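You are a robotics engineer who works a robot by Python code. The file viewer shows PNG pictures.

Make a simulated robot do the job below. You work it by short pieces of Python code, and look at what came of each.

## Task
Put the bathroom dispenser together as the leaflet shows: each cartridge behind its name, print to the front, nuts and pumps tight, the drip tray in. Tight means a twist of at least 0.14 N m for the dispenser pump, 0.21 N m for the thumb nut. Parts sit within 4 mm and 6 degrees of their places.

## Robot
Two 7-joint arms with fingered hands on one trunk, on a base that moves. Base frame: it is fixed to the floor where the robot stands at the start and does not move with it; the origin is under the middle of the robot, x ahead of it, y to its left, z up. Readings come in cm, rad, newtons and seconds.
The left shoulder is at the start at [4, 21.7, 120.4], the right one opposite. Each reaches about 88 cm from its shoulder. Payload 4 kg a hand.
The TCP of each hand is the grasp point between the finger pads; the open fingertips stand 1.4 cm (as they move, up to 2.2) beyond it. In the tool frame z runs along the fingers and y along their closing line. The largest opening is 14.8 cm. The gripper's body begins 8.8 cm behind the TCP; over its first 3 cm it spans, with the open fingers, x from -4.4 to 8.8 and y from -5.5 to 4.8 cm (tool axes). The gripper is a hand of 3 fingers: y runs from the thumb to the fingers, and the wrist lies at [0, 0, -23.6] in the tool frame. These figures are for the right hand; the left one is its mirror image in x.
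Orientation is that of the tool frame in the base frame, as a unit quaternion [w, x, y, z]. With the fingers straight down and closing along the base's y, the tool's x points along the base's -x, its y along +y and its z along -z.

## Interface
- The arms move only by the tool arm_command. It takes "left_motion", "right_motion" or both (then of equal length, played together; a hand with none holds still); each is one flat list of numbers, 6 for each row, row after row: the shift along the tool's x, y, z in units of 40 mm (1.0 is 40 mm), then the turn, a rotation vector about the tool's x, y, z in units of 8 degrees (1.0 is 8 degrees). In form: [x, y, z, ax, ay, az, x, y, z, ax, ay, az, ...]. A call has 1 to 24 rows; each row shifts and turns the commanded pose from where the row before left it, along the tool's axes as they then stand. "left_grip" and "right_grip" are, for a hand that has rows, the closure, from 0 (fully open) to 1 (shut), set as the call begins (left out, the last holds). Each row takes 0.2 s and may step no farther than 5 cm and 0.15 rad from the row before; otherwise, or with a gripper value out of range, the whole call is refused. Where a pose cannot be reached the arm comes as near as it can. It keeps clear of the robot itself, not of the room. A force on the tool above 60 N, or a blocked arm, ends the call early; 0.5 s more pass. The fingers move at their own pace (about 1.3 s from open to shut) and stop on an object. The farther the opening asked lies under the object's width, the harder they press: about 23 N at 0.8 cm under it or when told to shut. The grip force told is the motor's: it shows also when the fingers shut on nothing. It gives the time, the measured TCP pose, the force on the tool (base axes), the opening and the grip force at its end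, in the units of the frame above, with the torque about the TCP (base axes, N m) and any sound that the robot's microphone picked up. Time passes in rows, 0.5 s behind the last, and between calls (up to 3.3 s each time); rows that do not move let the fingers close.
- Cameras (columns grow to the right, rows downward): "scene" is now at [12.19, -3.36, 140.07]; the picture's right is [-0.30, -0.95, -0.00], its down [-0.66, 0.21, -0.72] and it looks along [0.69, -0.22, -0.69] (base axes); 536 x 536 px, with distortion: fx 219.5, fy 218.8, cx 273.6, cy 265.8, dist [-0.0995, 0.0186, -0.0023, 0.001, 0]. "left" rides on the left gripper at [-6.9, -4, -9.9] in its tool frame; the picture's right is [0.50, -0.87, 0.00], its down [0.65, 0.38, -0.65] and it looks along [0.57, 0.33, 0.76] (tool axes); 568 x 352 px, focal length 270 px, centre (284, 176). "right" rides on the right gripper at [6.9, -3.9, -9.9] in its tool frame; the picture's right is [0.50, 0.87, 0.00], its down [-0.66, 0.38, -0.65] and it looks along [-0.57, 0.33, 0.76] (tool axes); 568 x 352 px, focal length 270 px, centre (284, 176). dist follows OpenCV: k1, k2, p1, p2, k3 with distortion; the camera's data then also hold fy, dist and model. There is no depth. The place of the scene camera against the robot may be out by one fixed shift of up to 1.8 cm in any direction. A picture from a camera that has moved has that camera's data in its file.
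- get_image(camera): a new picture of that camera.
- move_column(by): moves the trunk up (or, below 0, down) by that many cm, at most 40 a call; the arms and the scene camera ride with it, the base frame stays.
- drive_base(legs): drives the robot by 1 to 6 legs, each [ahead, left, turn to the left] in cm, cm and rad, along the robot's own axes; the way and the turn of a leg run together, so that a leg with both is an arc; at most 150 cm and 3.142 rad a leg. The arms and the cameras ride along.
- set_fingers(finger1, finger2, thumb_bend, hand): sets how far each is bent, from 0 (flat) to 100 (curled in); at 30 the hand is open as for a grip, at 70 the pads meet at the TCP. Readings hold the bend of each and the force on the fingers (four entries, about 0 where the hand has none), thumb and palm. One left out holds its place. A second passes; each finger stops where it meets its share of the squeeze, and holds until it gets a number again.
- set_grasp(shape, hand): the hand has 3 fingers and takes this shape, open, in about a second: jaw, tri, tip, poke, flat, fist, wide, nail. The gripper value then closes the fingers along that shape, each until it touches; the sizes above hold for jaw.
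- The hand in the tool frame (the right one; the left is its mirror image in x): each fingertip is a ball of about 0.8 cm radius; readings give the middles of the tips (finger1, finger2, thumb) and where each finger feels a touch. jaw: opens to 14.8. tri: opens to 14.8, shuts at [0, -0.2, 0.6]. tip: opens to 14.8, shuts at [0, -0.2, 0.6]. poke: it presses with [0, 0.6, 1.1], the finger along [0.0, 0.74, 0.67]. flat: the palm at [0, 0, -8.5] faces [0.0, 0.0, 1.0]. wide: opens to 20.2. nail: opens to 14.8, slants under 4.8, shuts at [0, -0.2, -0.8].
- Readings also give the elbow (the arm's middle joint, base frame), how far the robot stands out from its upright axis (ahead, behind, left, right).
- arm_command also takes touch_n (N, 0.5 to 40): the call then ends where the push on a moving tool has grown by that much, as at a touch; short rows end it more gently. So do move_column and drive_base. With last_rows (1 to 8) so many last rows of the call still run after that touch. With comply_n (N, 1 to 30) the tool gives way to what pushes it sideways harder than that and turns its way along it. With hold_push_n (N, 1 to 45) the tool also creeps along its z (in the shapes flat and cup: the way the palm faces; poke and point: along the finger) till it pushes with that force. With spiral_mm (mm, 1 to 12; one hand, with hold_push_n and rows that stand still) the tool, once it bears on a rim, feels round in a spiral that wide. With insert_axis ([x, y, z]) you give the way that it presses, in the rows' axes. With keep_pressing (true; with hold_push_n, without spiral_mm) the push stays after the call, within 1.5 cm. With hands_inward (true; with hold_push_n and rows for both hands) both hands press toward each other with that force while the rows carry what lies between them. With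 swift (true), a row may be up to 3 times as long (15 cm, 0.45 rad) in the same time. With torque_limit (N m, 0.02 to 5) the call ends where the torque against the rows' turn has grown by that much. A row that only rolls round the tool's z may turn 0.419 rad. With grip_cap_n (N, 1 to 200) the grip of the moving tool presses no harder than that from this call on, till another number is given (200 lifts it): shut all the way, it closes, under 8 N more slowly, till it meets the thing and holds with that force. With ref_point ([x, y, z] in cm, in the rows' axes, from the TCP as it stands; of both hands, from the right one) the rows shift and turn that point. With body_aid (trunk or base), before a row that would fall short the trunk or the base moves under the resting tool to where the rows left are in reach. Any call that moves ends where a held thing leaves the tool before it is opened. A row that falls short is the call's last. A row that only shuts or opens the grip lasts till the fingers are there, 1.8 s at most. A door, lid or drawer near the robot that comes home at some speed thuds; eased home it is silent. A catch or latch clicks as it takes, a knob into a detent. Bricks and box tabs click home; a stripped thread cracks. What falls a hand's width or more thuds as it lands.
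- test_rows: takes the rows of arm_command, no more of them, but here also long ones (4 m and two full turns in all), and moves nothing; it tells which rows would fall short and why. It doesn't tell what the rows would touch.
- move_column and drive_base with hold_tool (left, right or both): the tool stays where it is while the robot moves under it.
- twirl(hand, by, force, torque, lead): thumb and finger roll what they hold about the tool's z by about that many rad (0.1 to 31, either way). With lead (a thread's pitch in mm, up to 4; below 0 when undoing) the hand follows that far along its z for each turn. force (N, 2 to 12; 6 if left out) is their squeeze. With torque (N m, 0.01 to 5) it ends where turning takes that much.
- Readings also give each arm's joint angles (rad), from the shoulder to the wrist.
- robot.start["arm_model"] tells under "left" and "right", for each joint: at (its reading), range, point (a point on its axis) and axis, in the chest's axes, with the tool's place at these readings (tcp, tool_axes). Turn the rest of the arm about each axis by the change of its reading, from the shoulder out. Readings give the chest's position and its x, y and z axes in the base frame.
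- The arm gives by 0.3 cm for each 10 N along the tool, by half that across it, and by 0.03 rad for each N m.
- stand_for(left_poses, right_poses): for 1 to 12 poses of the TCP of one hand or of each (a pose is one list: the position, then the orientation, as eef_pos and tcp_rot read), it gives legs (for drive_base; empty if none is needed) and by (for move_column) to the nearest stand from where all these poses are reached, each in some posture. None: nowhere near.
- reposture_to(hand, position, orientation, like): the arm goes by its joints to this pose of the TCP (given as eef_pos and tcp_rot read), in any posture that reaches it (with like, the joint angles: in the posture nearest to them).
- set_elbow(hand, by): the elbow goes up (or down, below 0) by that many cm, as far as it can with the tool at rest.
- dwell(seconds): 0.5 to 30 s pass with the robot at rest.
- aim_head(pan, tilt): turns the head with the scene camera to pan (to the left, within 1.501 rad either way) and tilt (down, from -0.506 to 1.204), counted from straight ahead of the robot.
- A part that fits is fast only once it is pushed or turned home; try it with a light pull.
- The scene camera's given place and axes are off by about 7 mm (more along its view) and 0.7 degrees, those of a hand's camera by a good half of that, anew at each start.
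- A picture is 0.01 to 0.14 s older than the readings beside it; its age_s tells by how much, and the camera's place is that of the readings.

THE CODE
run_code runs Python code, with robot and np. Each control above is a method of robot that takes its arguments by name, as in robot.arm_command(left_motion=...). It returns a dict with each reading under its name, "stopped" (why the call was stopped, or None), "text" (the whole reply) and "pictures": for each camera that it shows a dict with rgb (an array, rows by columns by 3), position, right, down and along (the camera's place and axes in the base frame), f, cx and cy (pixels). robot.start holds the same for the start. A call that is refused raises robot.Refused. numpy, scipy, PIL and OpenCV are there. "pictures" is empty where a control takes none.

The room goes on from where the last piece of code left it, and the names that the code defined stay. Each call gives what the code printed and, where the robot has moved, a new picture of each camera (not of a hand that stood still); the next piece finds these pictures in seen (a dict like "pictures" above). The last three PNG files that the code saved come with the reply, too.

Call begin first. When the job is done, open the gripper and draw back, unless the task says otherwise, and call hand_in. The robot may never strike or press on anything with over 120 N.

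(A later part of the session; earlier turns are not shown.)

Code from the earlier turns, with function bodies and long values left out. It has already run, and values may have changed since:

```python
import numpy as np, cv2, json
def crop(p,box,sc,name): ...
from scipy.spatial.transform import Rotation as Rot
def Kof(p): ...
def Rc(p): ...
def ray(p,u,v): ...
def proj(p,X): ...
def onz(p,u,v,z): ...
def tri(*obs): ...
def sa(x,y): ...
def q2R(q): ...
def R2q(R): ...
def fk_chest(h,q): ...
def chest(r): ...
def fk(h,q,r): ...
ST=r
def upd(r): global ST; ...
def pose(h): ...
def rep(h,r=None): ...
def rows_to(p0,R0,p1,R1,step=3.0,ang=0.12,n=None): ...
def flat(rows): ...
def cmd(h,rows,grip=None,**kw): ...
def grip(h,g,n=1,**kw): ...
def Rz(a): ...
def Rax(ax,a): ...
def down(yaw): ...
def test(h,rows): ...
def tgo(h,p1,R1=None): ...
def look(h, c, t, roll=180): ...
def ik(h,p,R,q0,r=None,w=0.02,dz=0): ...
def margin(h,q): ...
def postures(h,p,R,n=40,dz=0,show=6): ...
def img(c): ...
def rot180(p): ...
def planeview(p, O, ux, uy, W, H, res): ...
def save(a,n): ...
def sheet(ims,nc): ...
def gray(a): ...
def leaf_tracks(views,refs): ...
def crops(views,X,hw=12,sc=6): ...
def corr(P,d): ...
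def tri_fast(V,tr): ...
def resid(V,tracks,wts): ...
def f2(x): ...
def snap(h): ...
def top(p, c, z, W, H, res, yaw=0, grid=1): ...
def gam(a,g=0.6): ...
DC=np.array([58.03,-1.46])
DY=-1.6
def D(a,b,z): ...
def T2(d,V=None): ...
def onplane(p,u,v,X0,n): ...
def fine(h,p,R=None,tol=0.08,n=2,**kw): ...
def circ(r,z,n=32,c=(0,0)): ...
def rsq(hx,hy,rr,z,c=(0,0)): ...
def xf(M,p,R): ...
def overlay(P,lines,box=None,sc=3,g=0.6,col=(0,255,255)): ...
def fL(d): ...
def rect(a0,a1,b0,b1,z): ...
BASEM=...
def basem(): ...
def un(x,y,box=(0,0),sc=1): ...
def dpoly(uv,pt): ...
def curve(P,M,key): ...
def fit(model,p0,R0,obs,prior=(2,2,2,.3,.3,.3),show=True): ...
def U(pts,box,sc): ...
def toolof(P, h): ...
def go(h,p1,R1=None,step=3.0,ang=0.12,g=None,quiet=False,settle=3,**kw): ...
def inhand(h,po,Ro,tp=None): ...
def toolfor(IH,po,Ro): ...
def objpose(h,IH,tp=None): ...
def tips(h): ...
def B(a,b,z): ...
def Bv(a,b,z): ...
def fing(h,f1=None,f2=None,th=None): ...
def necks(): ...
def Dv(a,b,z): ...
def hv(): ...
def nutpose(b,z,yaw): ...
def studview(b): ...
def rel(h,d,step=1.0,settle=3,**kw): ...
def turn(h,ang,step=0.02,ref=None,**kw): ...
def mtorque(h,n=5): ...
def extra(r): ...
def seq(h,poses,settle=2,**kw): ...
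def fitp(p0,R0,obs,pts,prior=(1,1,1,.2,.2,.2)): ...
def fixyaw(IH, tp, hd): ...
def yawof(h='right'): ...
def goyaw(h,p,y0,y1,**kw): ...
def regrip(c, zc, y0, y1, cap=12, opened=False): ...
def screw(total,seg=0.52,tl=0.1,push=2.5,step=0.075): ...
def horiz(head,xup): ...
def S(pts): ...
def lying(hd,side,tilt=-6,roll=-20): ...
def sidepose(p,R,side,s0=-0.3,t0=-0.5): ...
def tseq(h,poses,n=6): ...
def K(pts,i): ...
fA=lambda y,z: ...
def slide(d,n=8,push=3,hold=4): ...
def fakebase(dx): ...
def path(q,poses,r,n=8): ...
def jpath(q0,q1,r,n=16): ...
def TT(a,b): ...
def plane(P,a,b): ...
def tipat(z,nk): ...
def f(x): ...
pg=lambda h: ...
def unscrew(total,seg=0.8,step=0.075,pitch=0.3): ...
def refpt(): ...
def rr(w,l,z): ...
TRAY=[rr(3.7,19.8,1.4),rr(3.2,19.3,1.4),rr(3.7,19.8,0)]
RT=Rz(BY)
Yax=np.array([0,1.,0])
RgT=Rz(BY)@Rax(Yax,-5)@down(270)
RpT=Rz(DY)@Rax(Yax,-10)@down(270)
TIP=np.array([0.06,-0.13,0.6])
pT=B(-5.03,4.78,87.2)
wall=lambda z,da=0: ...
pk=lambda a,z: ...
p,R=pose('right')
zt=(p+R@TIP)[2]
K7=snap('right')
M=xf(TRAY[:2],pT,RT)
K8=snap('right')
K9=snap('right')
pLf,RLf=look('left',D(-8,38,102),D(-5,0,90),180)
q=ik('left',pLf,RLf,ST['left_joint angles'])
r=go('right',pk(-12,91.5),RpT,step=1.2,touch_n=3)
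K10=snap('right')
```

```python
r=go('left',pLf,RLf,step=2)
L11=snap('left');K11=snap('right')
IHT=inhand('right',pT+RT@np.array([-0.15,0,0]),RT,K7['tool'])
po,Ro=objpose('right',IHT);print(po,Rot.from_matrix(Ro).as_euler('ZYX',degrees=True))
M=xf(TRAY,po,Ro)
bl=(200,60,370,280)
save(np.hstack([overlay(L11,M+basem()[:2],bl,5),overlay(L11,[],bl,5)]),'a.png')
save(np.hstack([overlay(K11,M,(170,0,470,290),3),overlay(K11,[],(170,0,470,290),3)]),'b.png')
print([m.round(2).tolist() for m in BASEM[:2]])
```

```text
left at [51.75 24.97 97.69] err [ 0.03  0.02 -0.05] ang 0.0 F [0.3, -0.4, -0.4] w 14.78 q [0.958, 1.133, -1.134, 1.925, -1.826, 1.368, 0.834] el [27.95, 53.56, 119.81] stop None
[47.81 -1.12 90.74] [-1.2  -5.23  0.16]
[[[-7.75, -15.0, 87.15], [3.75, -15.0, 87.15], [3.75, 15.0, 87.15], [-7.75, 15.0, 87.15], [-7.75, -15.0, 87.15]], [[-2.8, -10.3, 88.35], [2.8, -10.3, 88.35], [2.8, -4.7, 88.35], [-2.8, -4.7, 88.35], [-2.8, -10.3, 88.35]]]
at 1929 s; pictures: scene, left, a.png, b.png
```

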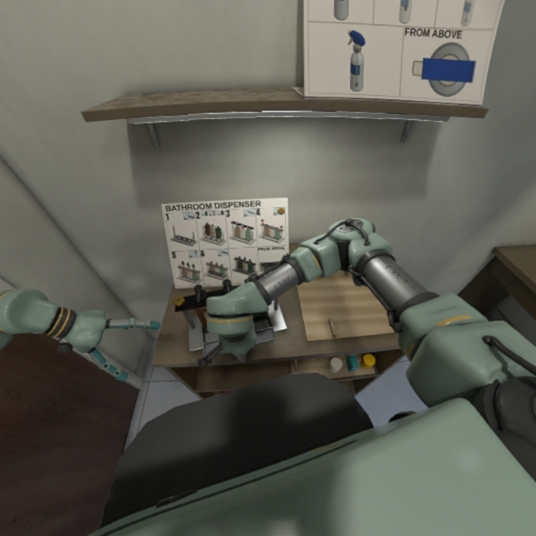

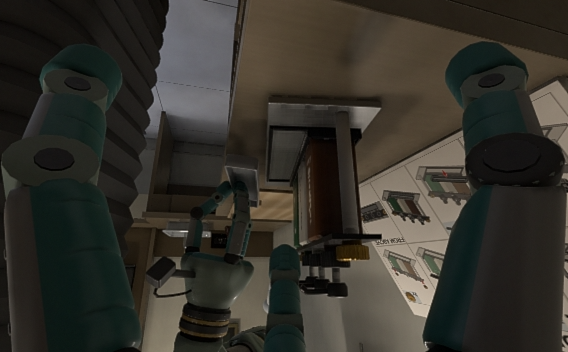

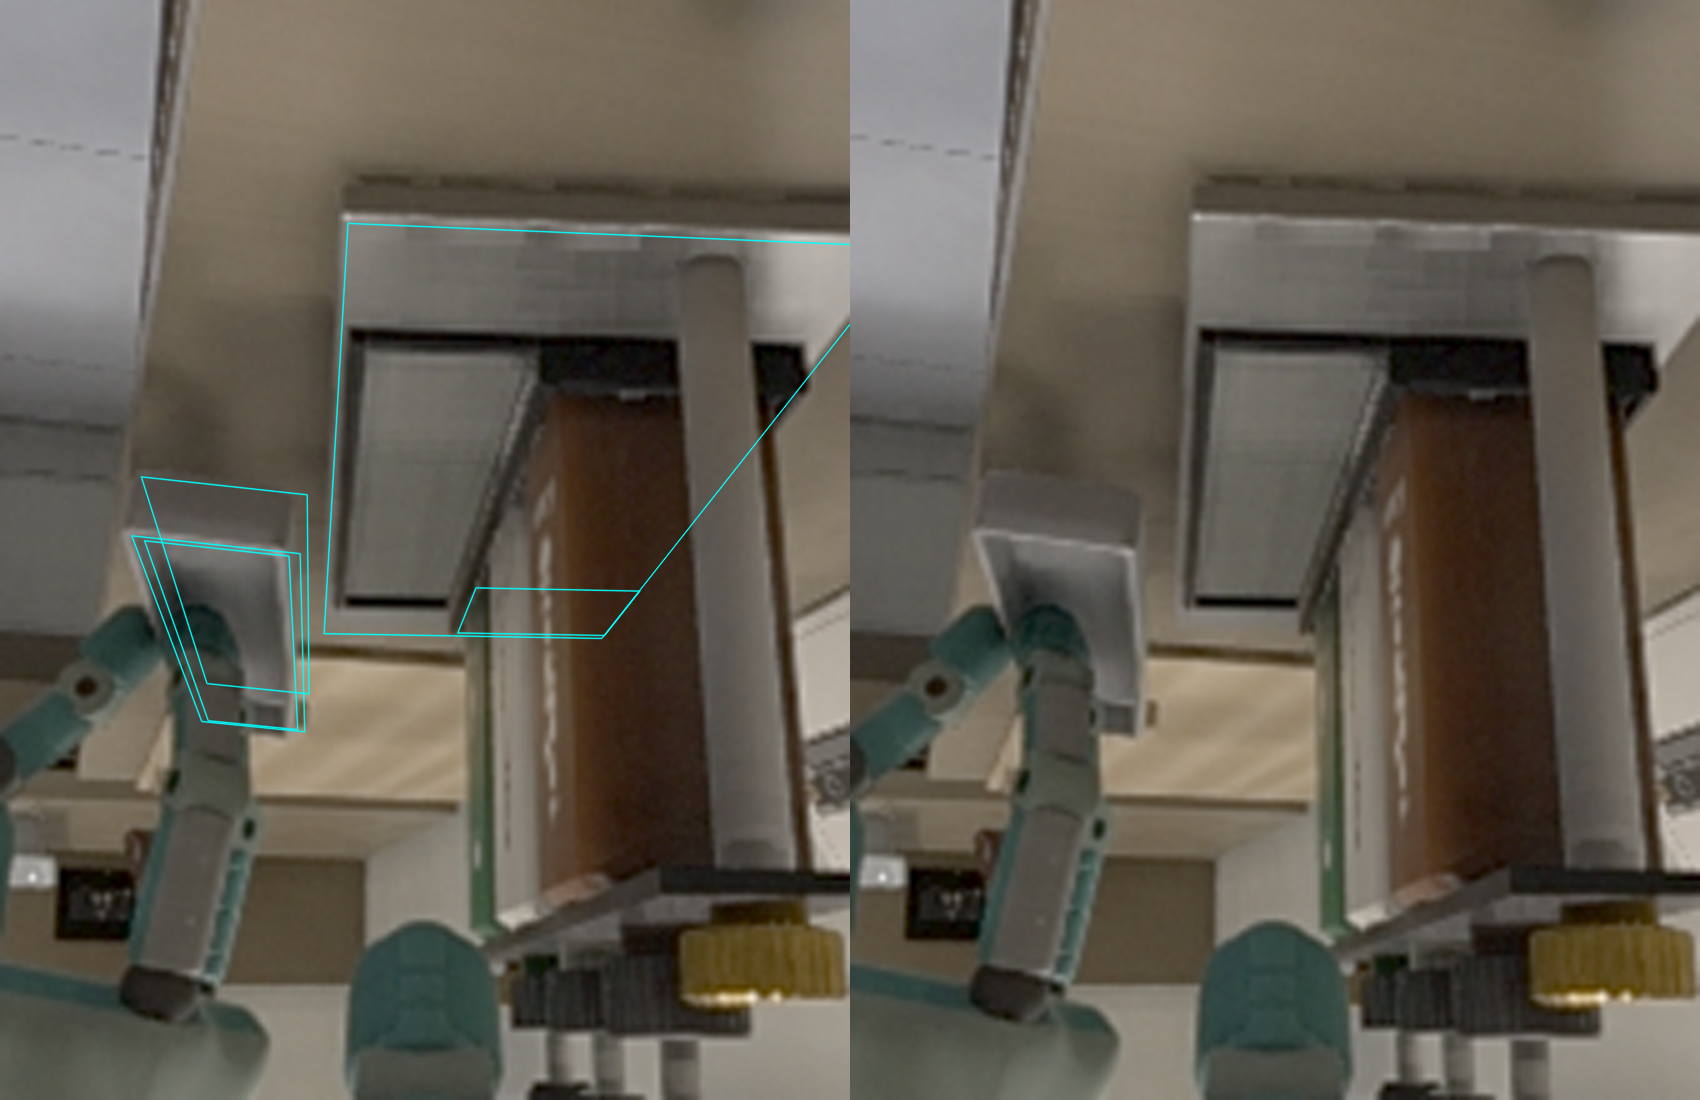

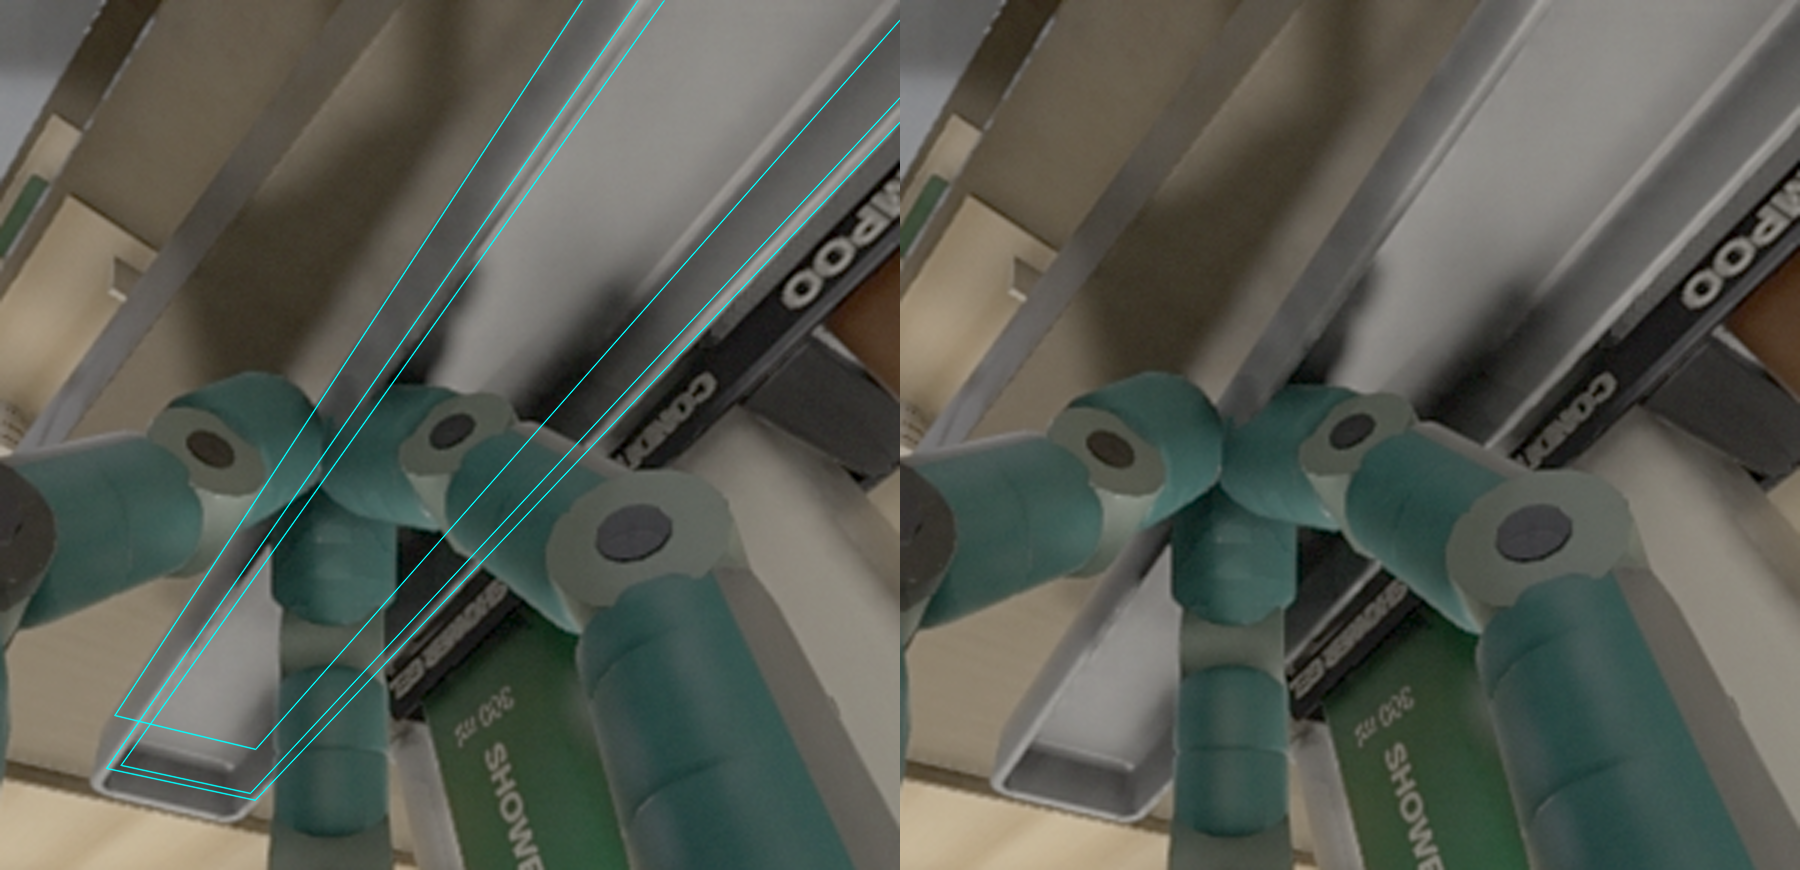

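```python
br=(170,0,470,290)
def UL(pts): return [un(x+5,y+6,bl,5) for x,y in pts]
obs=[(K11,0,U([(635,0),(480,238),(899,124),(720,317),(600,447),(130,803),(200,818),(110,762)],br,3)),
     (K11,2,U([(577,0),(450,203),(340,365),(130,680)],br,3)),
     (L11,0,UL([(150,532),(270,546),(128,545),(150,603),(289,570),(290,700),(270,738)])),
     (L11,2,UL([(160,474),(270,489)]))]
po2,Ro2=fit(TRAY,po,Ro,obs,prior=(1,1,1,.1,.1,.1))
M=xf(TRAY,po2,Ro2)
save(np.hstack([overlay(L11,M+basem()[4:5],bl,4),cv2.resize(overlay(K11,M,br,3),(910,880))]),'a.png')
IHT=inhand('right',po2,Ro2,K11['tool']);print(IHT[0],Rot.from_matrix(Ro2).as_euler('ZYX',degrees=True));print(BASEM[4])
```

```text
fit [47.59 -1.15 91.11] euler zyx [-2.08 -5.04 -1.76] rms 0.72 max 2.2
[0.18 1.24 1.37] [-2.08 -5.04 -1.76]
[[  0.4  -13.5  101.65]
 [  0.39 -13.42 101.65]
 [  0.37 -13.35 101.65]
 [  0.33 -13.28 101.65]
 [  0.28 -13.22 101.65]
 [  0.22 -13.17 101.65]
 [  0.15 -13.13 101.65]
 [  0.08 -13.11 101.65]
 [  0.   -13.1  101.65]
 [ -0.08 -13.11 101.65]
 [ -0.15 -13.13 101.65]
 [ -0.22 -13.17 101.65]
 [ -0.28 -13.22 101.65]
 [ -0.33 -13.28 101.65]
 [ -0.37 -13.35 101.65]
 [ -0.39 -13.42 101.65]
 [ -0.4  -13.5  101.65]
 [ -0.39 -13.58 101.65]
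 [ -0.37 -13.65 101.65]
 [ -0.33 -13.72 101.65]
 [ -0.28 -13.78 101.65]
 [ -0.22 -13.83 101.65]
 [ -0.15 -13.87 101.65]
 [ -0.08 -13.89 101.65]
 [ -0.   -13.9  101.65]
 [  0.08 -13.89 101.65]
 [  0.15 -13.87 101.65]
 [  0.22 -13.83 101.65]
 [  0.28 -13.78 101.65]
 [  0.33 -13.72 101.65]
 [  0.37 -13.65 101.65]
 [  0.39 -13.58 101.65]
 [  0.4  -13.5  101.65]]
at 1929 s; pictures: a.png
```

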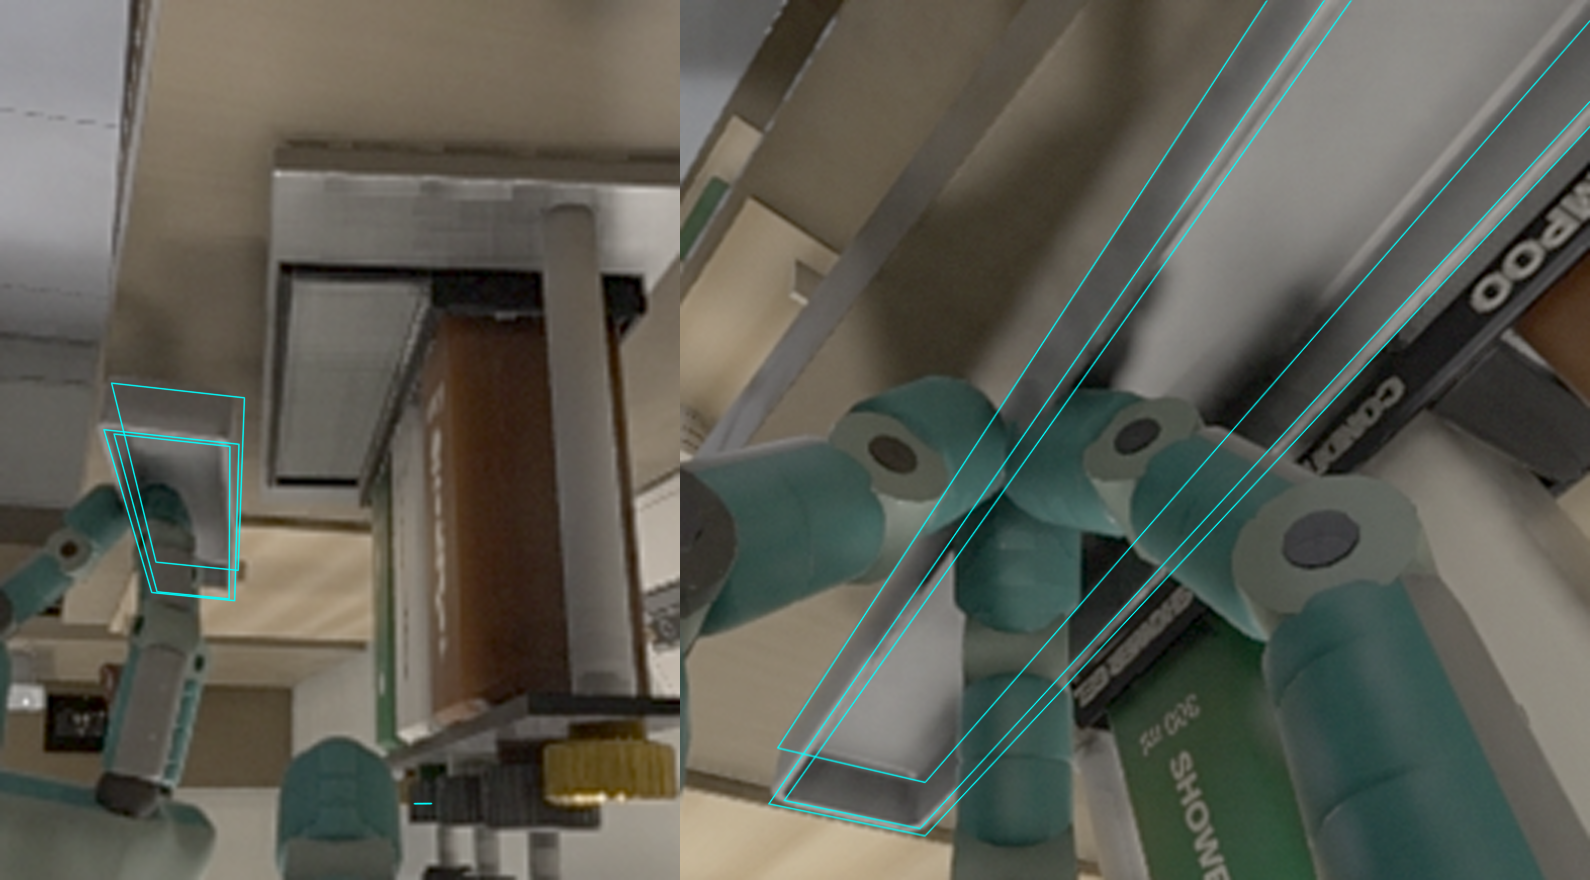

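```python
RoT=Rz(DY)@Rax(Yax,-4)
def trayat(a,b,z): return toolfor(IHT,D(a,b,z),RoT)
r=go('right',*trayat(-10,0,88.7),step=0.8,ang=0.02,touch_n=2.5)
r=go('right',*trayat(-5.5,0,88.6),step=0.4,touch_n=2)
L12=snap('left');K12=snap('right')
po,Ro=objpose('right',IHT);print(Rz(-DY)@(po-np.r_[DC,0]),Rot.from_matrix(Ro).as_euler('ZYX',degrees=True))
POCK=[np.array([D(-7.25,-10.2,87.65),D(-3.2,-10.2,87.65),D(-3.2,10.2,87.65),D(-7.25,10.2,87.65),D(-7.25,-10.2,87.65)])]
M=xf(TRAY,po,Ro);bl=(240,100,340,220)
save(np.hstack([overlay(L12,M+POCK,bl,9),overlay(L12,[],bl,9)]),'a.png')
save(np.hstack([overlay(K12,M+POCK,(170,0,470,290),3),overlay(K12,[],(170,0,470,290),3)]),'b.png')
```

```text
right at [46.52 -1.25 89.92] err [-0.07  0.13  0.07] ang 0.6 F [1.6, 0.8, -0.9] w 0.26 q [1.278, 0.297, -1.799, 2.068, -2.67, 1.738, -1.805] el [47.11, -29.43, 117.88] stop None
right at [51.12 -1.6  89.73] err [ 0.03 -0.09 -0.02] ang 0.1 F [0.8, -0.2, -0.7] w 0.26 q [1.302, 0.305, -1.78, 1.927, -2.583, 1.663, -1.923] el [47.18, -29.72, 119.18] stop None
[-5.46 -0.09 88.58] [-1.49 -3.95  0.03]
at 1934 s; pictures: scene, right, a.png, b.png
```

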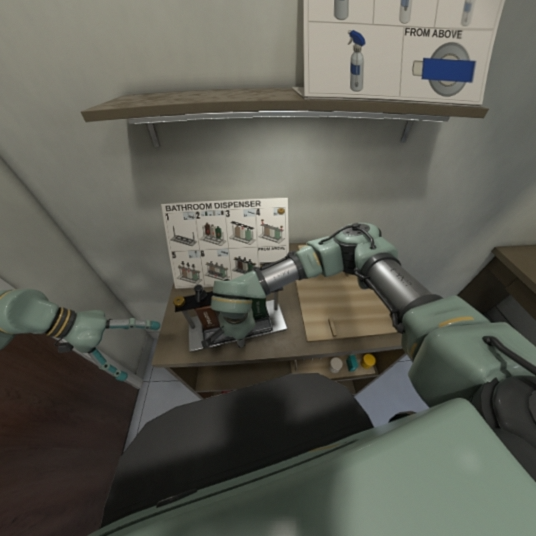

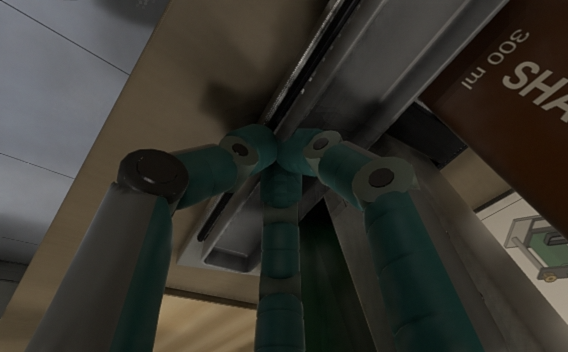

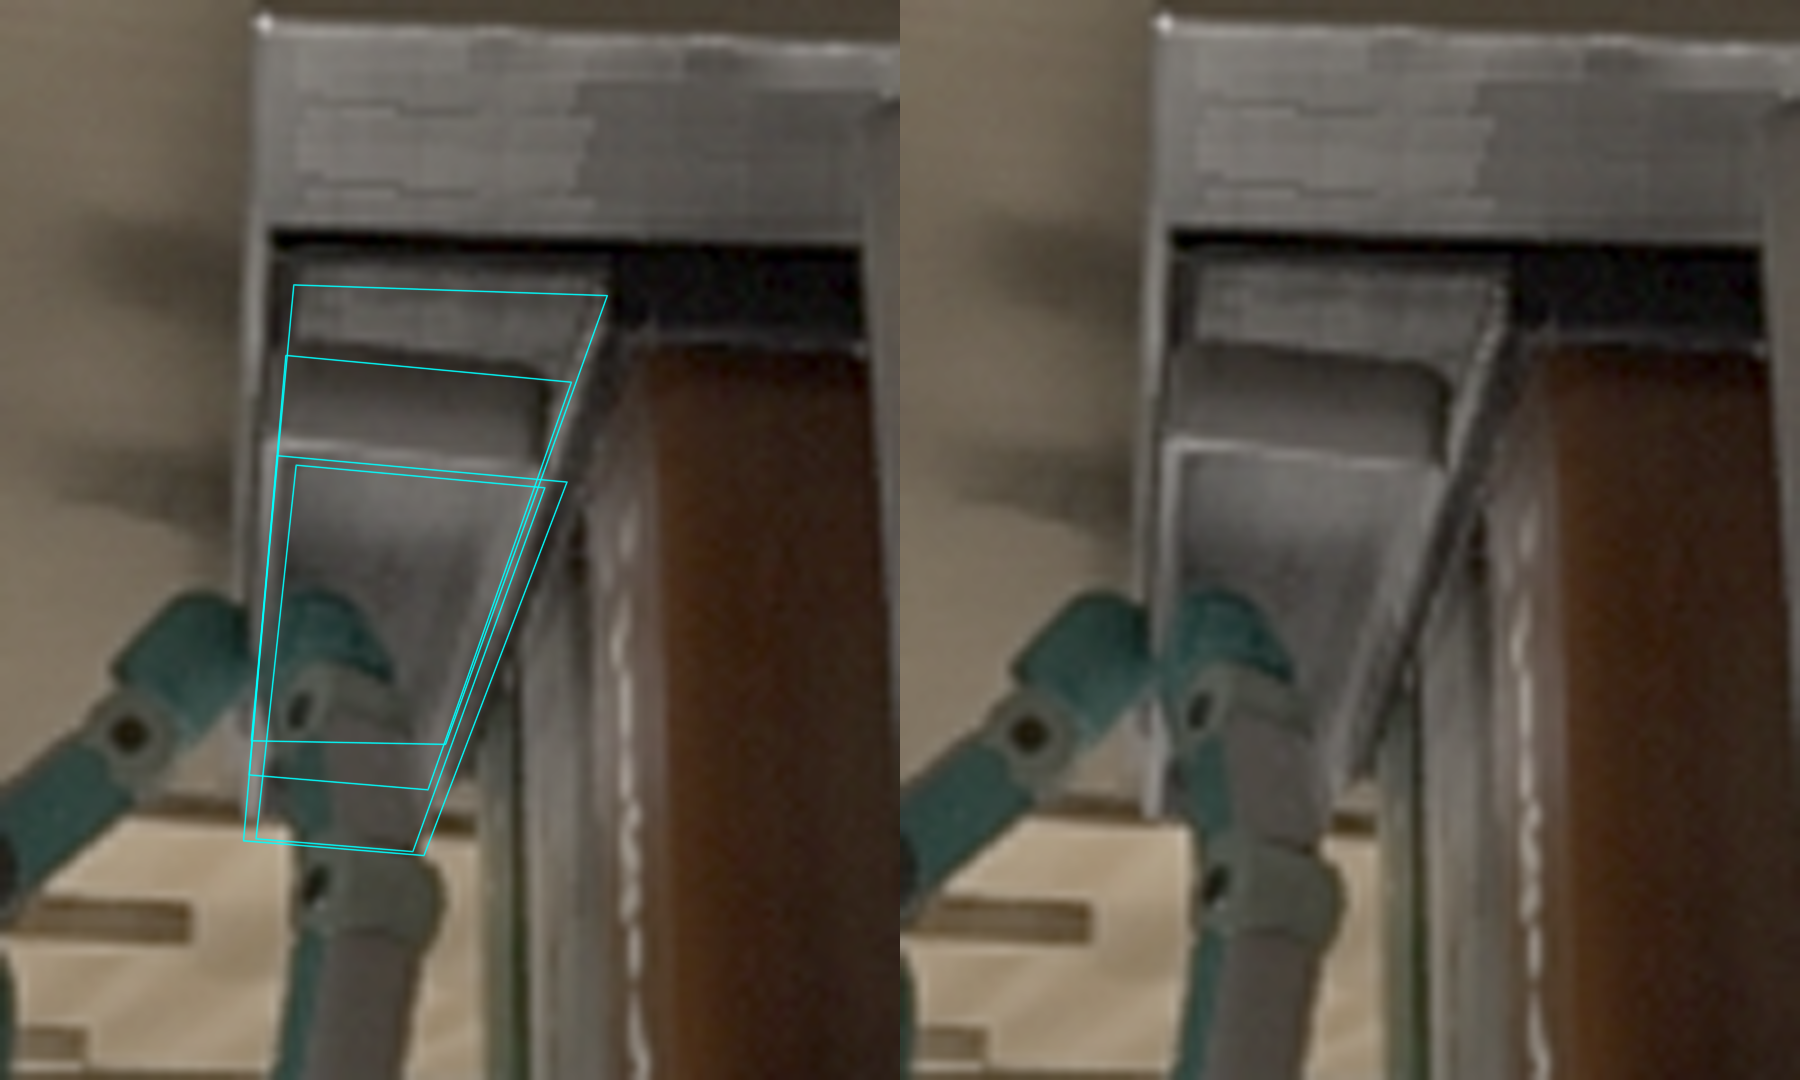

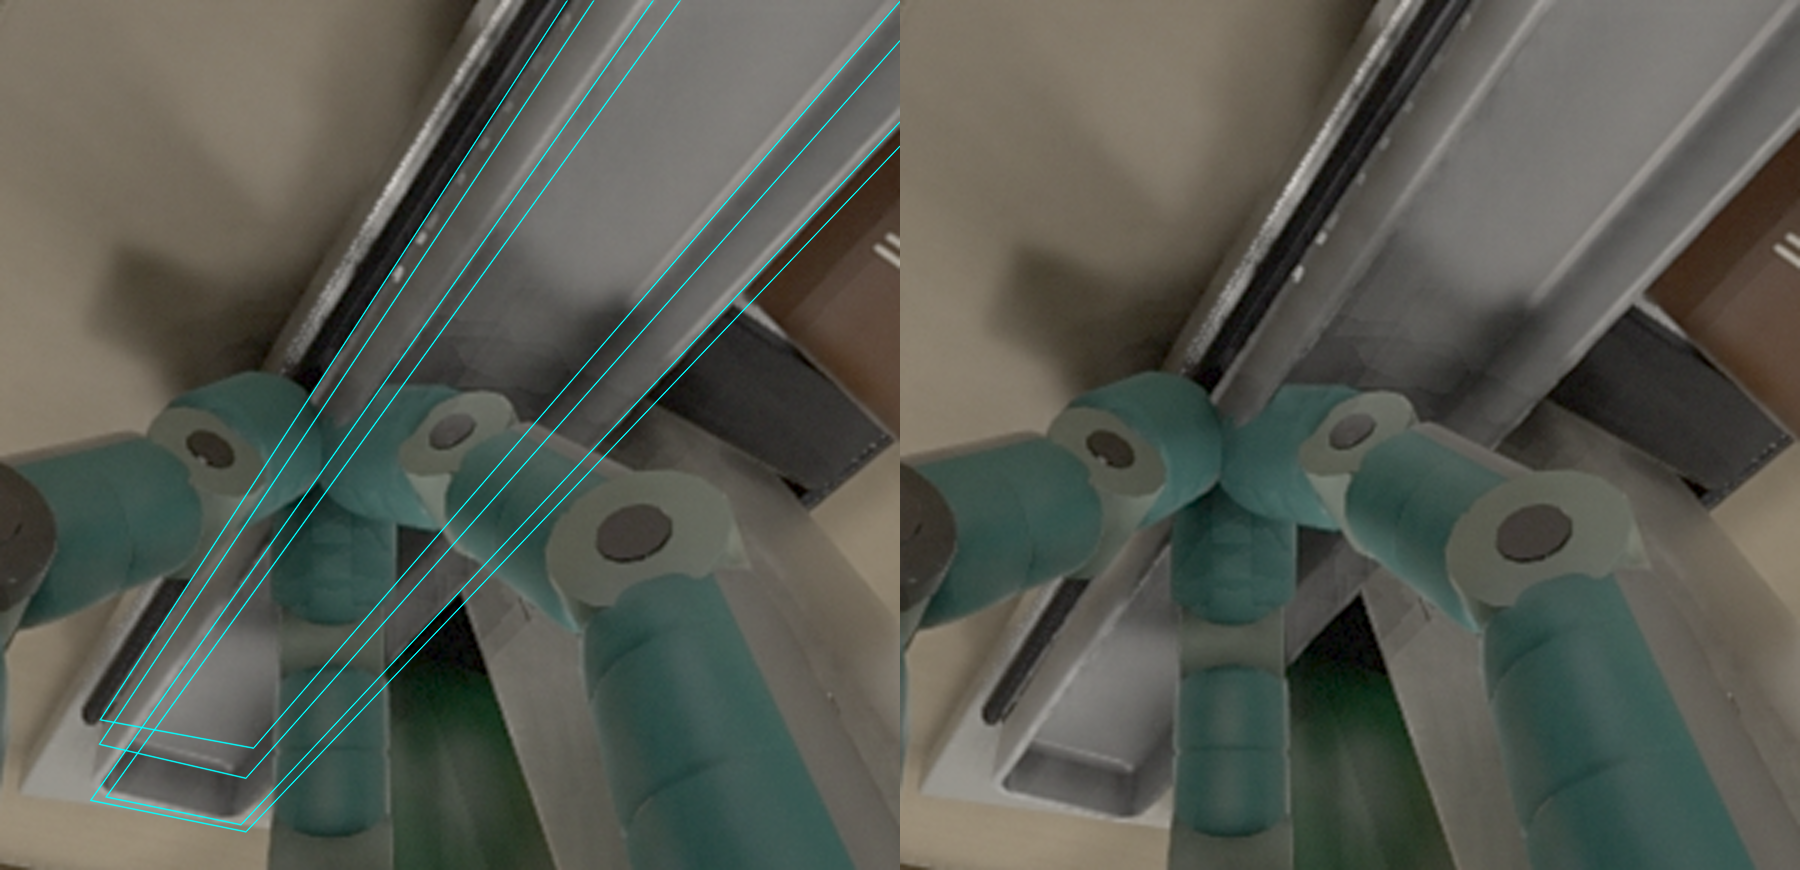

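```python
r=go('right',*trayat(-5.17,0,88.4),step=0.15,touch_n=2)
r=go('right',*trayat(-5.17,0,87.1),step=0.1,touch_n=1.8,settle=0);tips('right')
r=upd(robot.dwell(seconds=0.6));print(r['right_mean force'],r['right_ft_torque'])
L12=snap('left');K12=snap('right')
po,Ro=objpose('right',IHT);print(Rz(-DY)@(po-np.r_[DC,0]),Rot.from_matrix(Ro).as_euler('ZYX',degrees=True))
save(np.hstack([overlay(L12,[],bl,8),overlay(K12,[],(170,0,450,320),3)]),'a.png')
```

```text
right at [51.41 -1.54 89.72] err [-0.01 -0.02  0.17] ang 0.1 F [-1.1, 0.3, -0.9] w 0.26 q [1.3, 0.304, -1.78, 1.915, -2.58, 1.656, -1.93] el [47.12, -29.53, 118.77] stop None
right at [51.41 -1.51 89.14] err [-0.01  0.01  0.89] ang 0.2 F [0.8, 1.1, 0.1] w 0.21 q [1.293, 0.302, -1.784, 1.904, -2.583, 1.648, -1.929] el [46.79, -29.73, 118.89] stop stopped in row 8 (right hand): the force on the tool changed by as much as was asked; the commanded pose now lies on the row's line, as far along as the tool got
  > stopped in row 8 (right hand): the force on the tool changed by as much as was asked; the commanded pose now lies on the row's line, as far along as the tool got
tips r [0.64 0.65 0.95] z [0.55 0.52 0.62] ff [0.1, 0.1, 0.0, 0.0, 13.3, 0.0] w 0.21 F [0.8, 1.1, 0.1]
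[-0.03, 0.2, 0.57] [-0.02, 0.01, -0.02]
[-5.2  -0.07 88.01] [-1.49 -3.95 -0.13]
at 1938 s; pictures: scene, right, a.png
```

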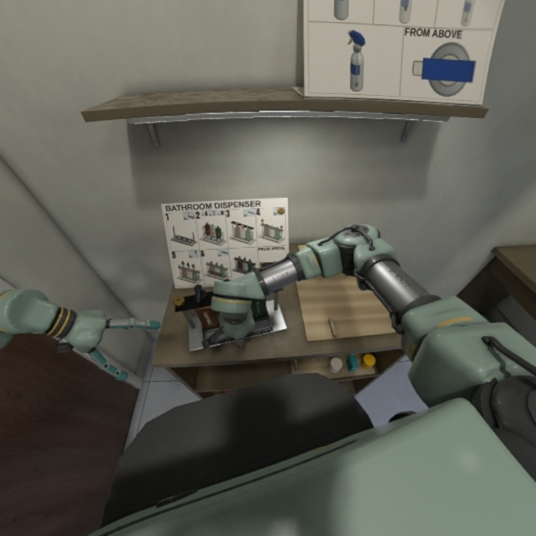

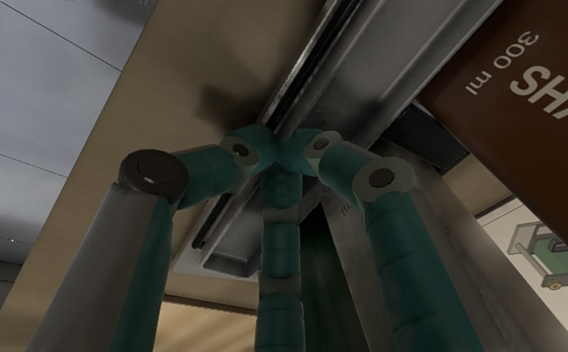

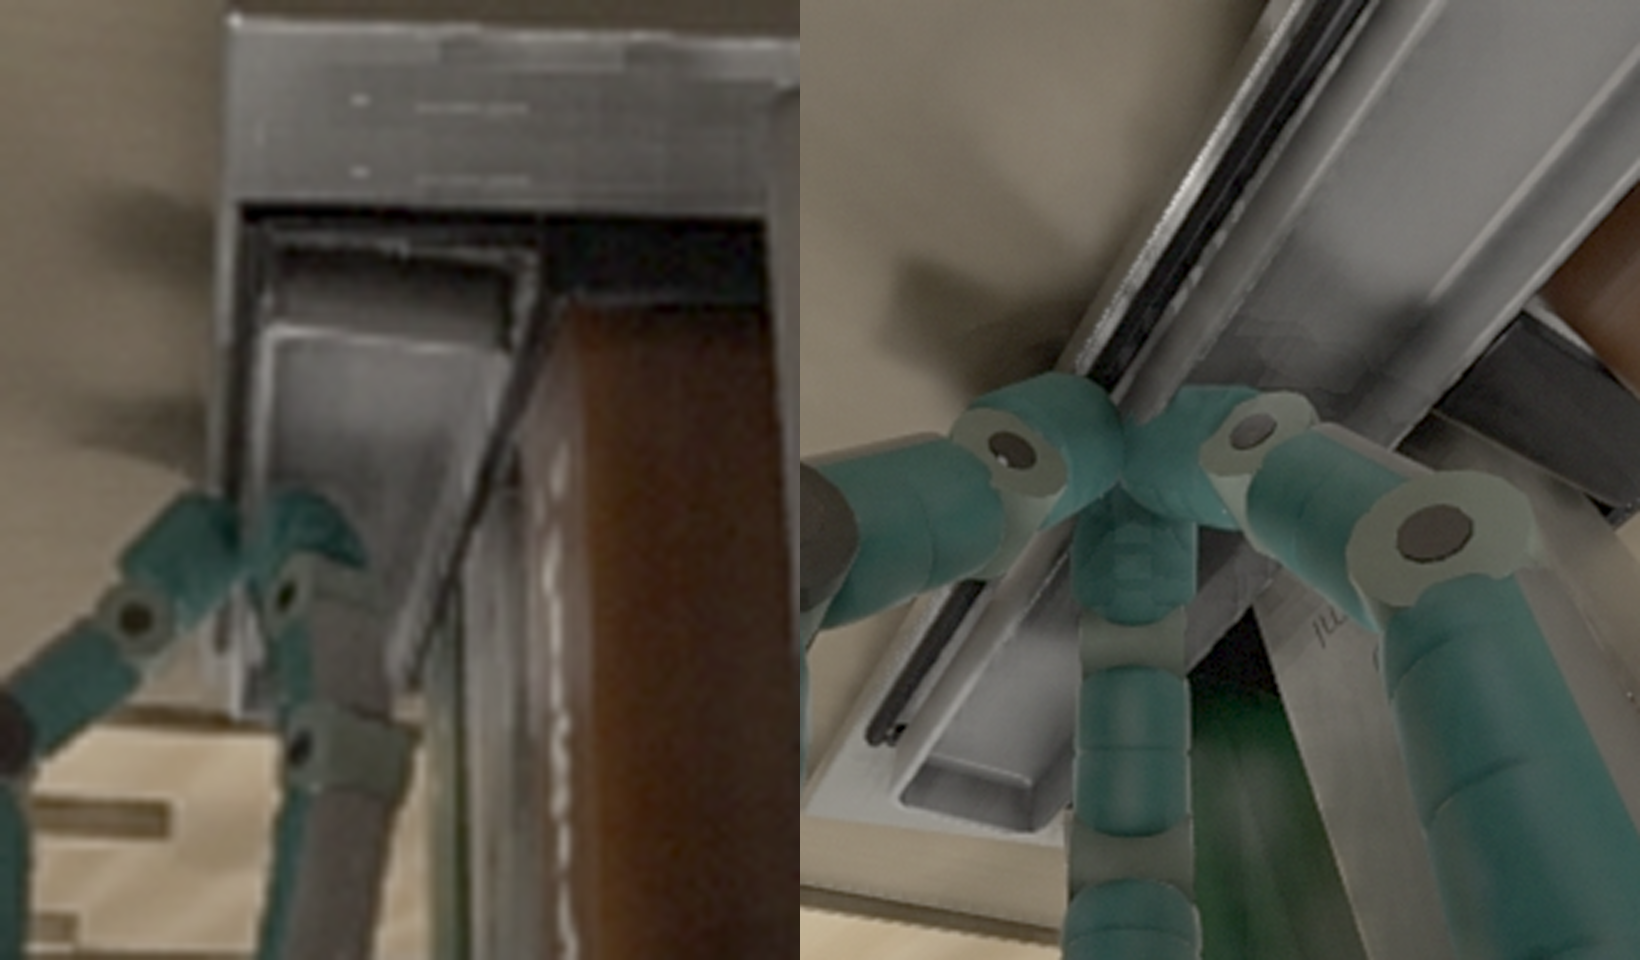

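```python
M=xf(TRAY,po,Ro)
bq=(180,215,280,295)
S12=snap('scene')
save(np.vstack([np.hstack([overlay(K12,M+POCK,bq,9,g=0.5),overlay(K12,[],bq,9,g=0.5)]),np.hstack([overlay(L12,M+POCK,(240,120,340,200),9,g=0.5),overlay(L12,[],(240,120,340,200),9,g=0.5)])]),'a.png')
save(overlay(S12,[],(180,300,300,360),10),'b.png')
```

```text
at 1938 s; pictures: a.png, b.png
```

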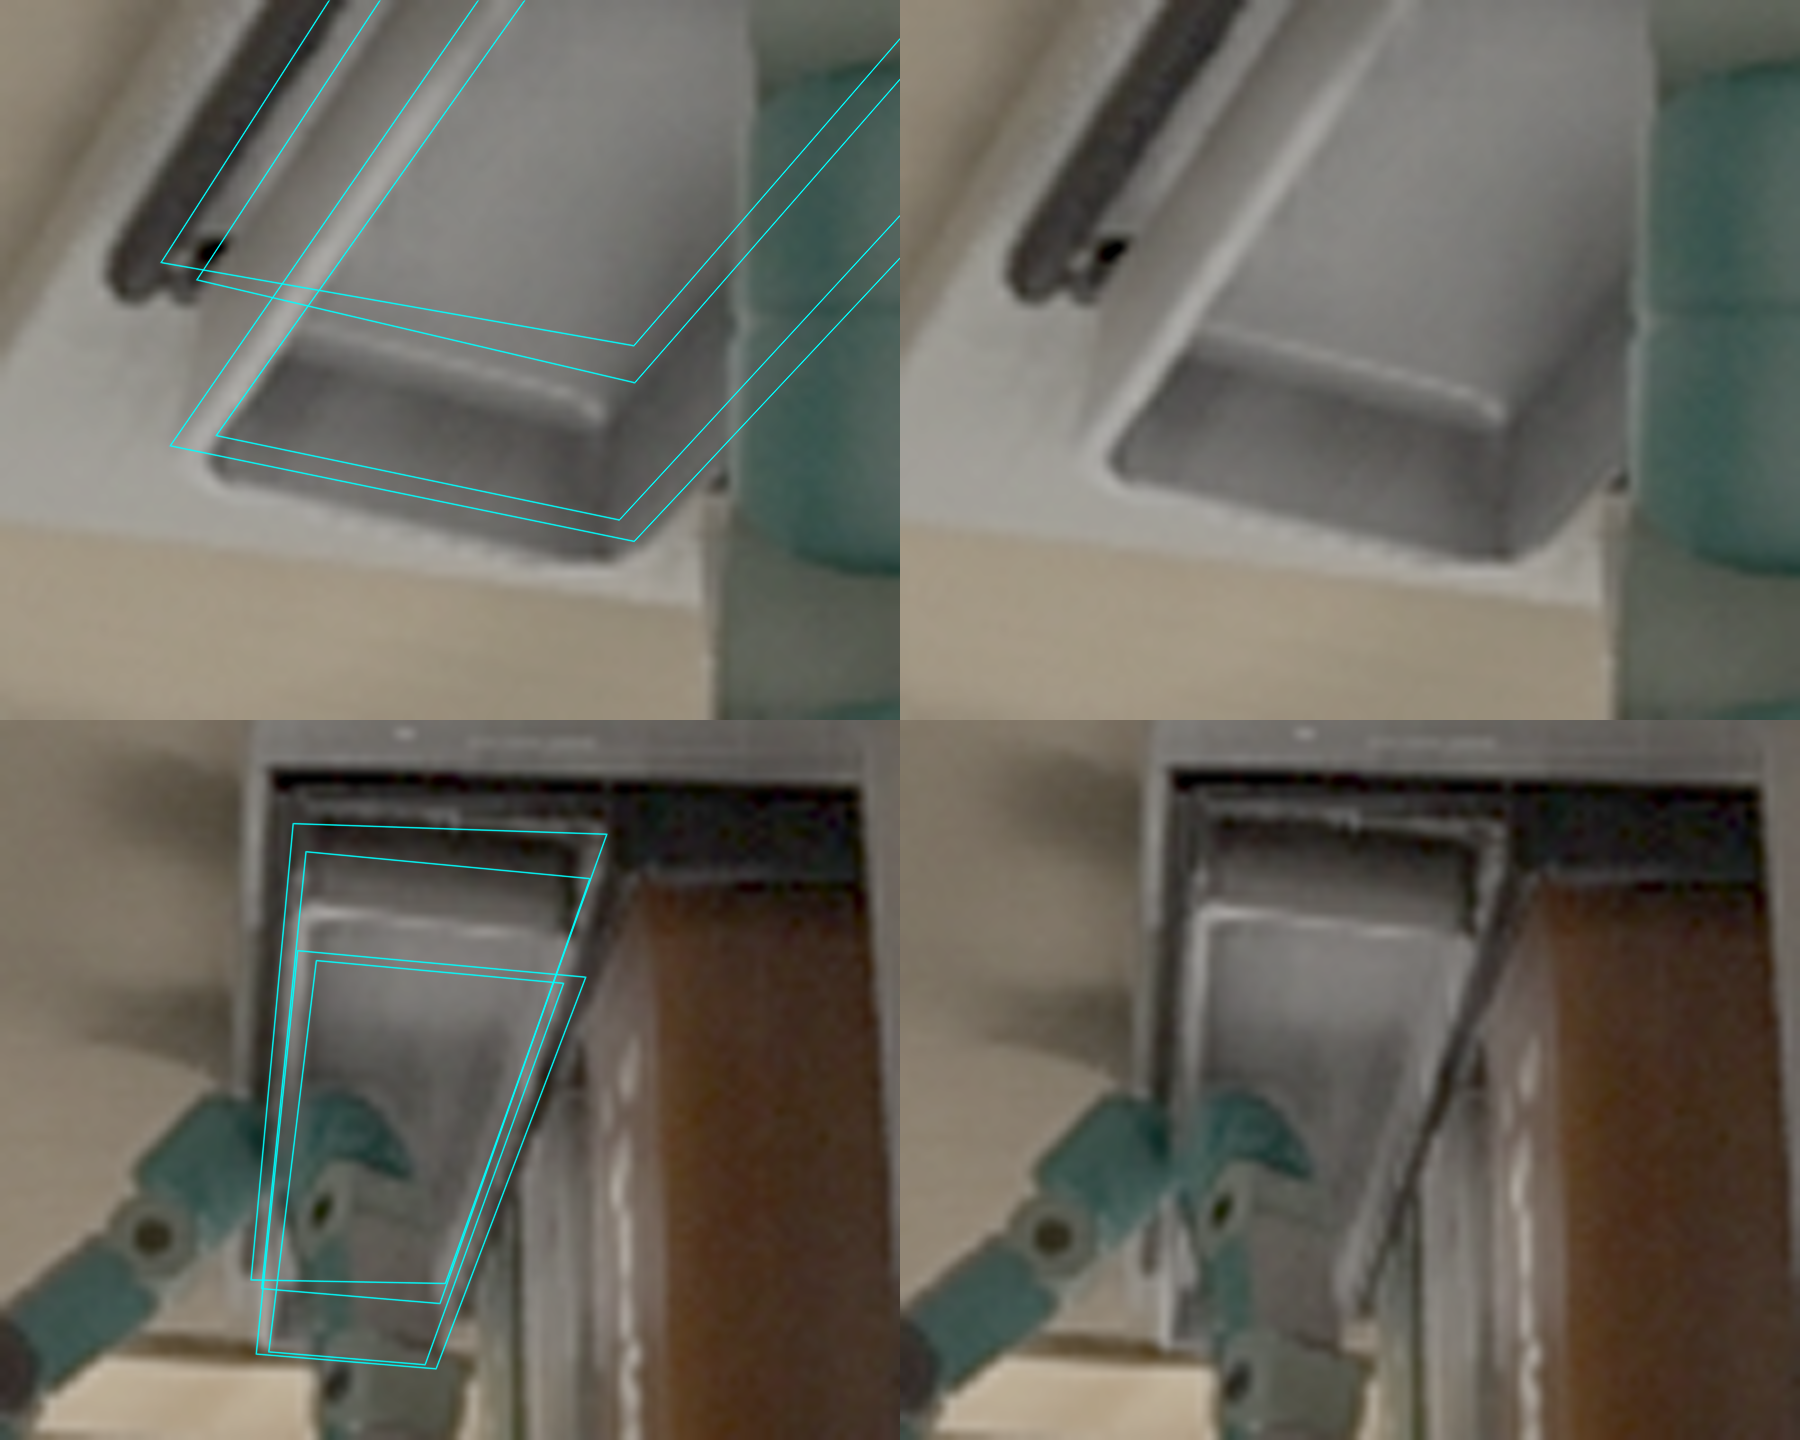

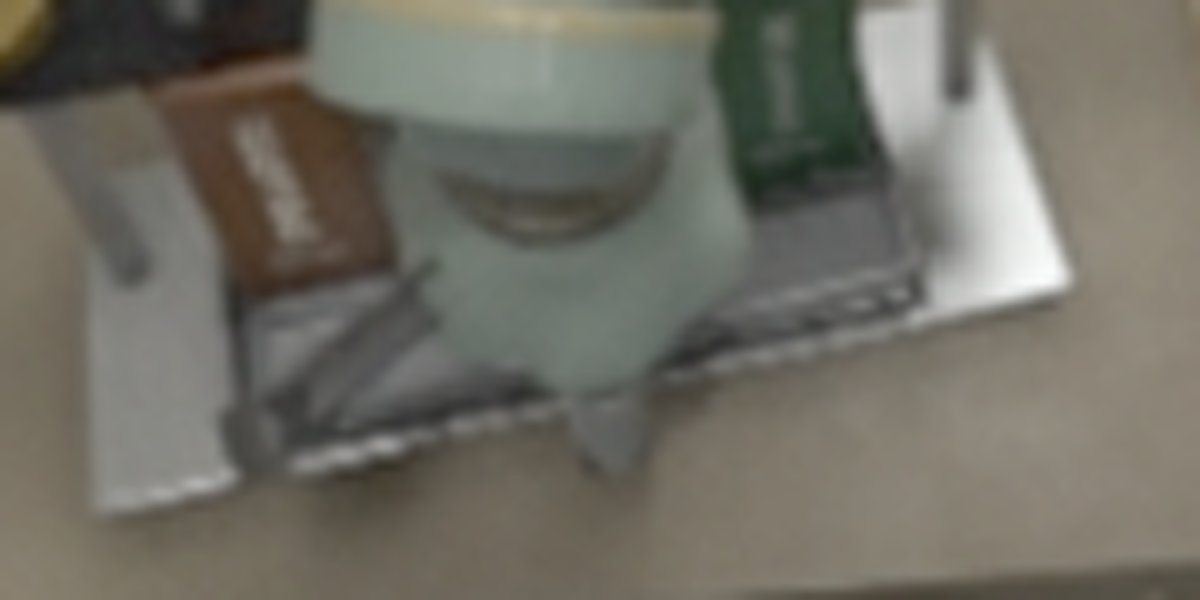

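```python
p,R=pose('right')
r=go('right',p+Rz(DY)@np.array([-0.05,0.05,0.03]),Rz(-0.6)@R,step=0.1,quiet=True)
r=grip('right',0.86,n=2,grip_cap_n=14);tips('right');extra(r)
K13=snap('right');L13=snap('left')
save(np.hstack([overlay(L13,[],bl,8),overlay(K13,[],(170,0,450,320),3)]),'a.png')
```

```text
tips r [1.73 1.86 1.83] z [0.67 0.58 0.63] ff [0.1, 0.0, 0.1, 0.0, 0.0, 0.0] w 2.06 F [0.4, -0.3, 0.6]
at 1940 s; pictures: scene, right, a.png
```

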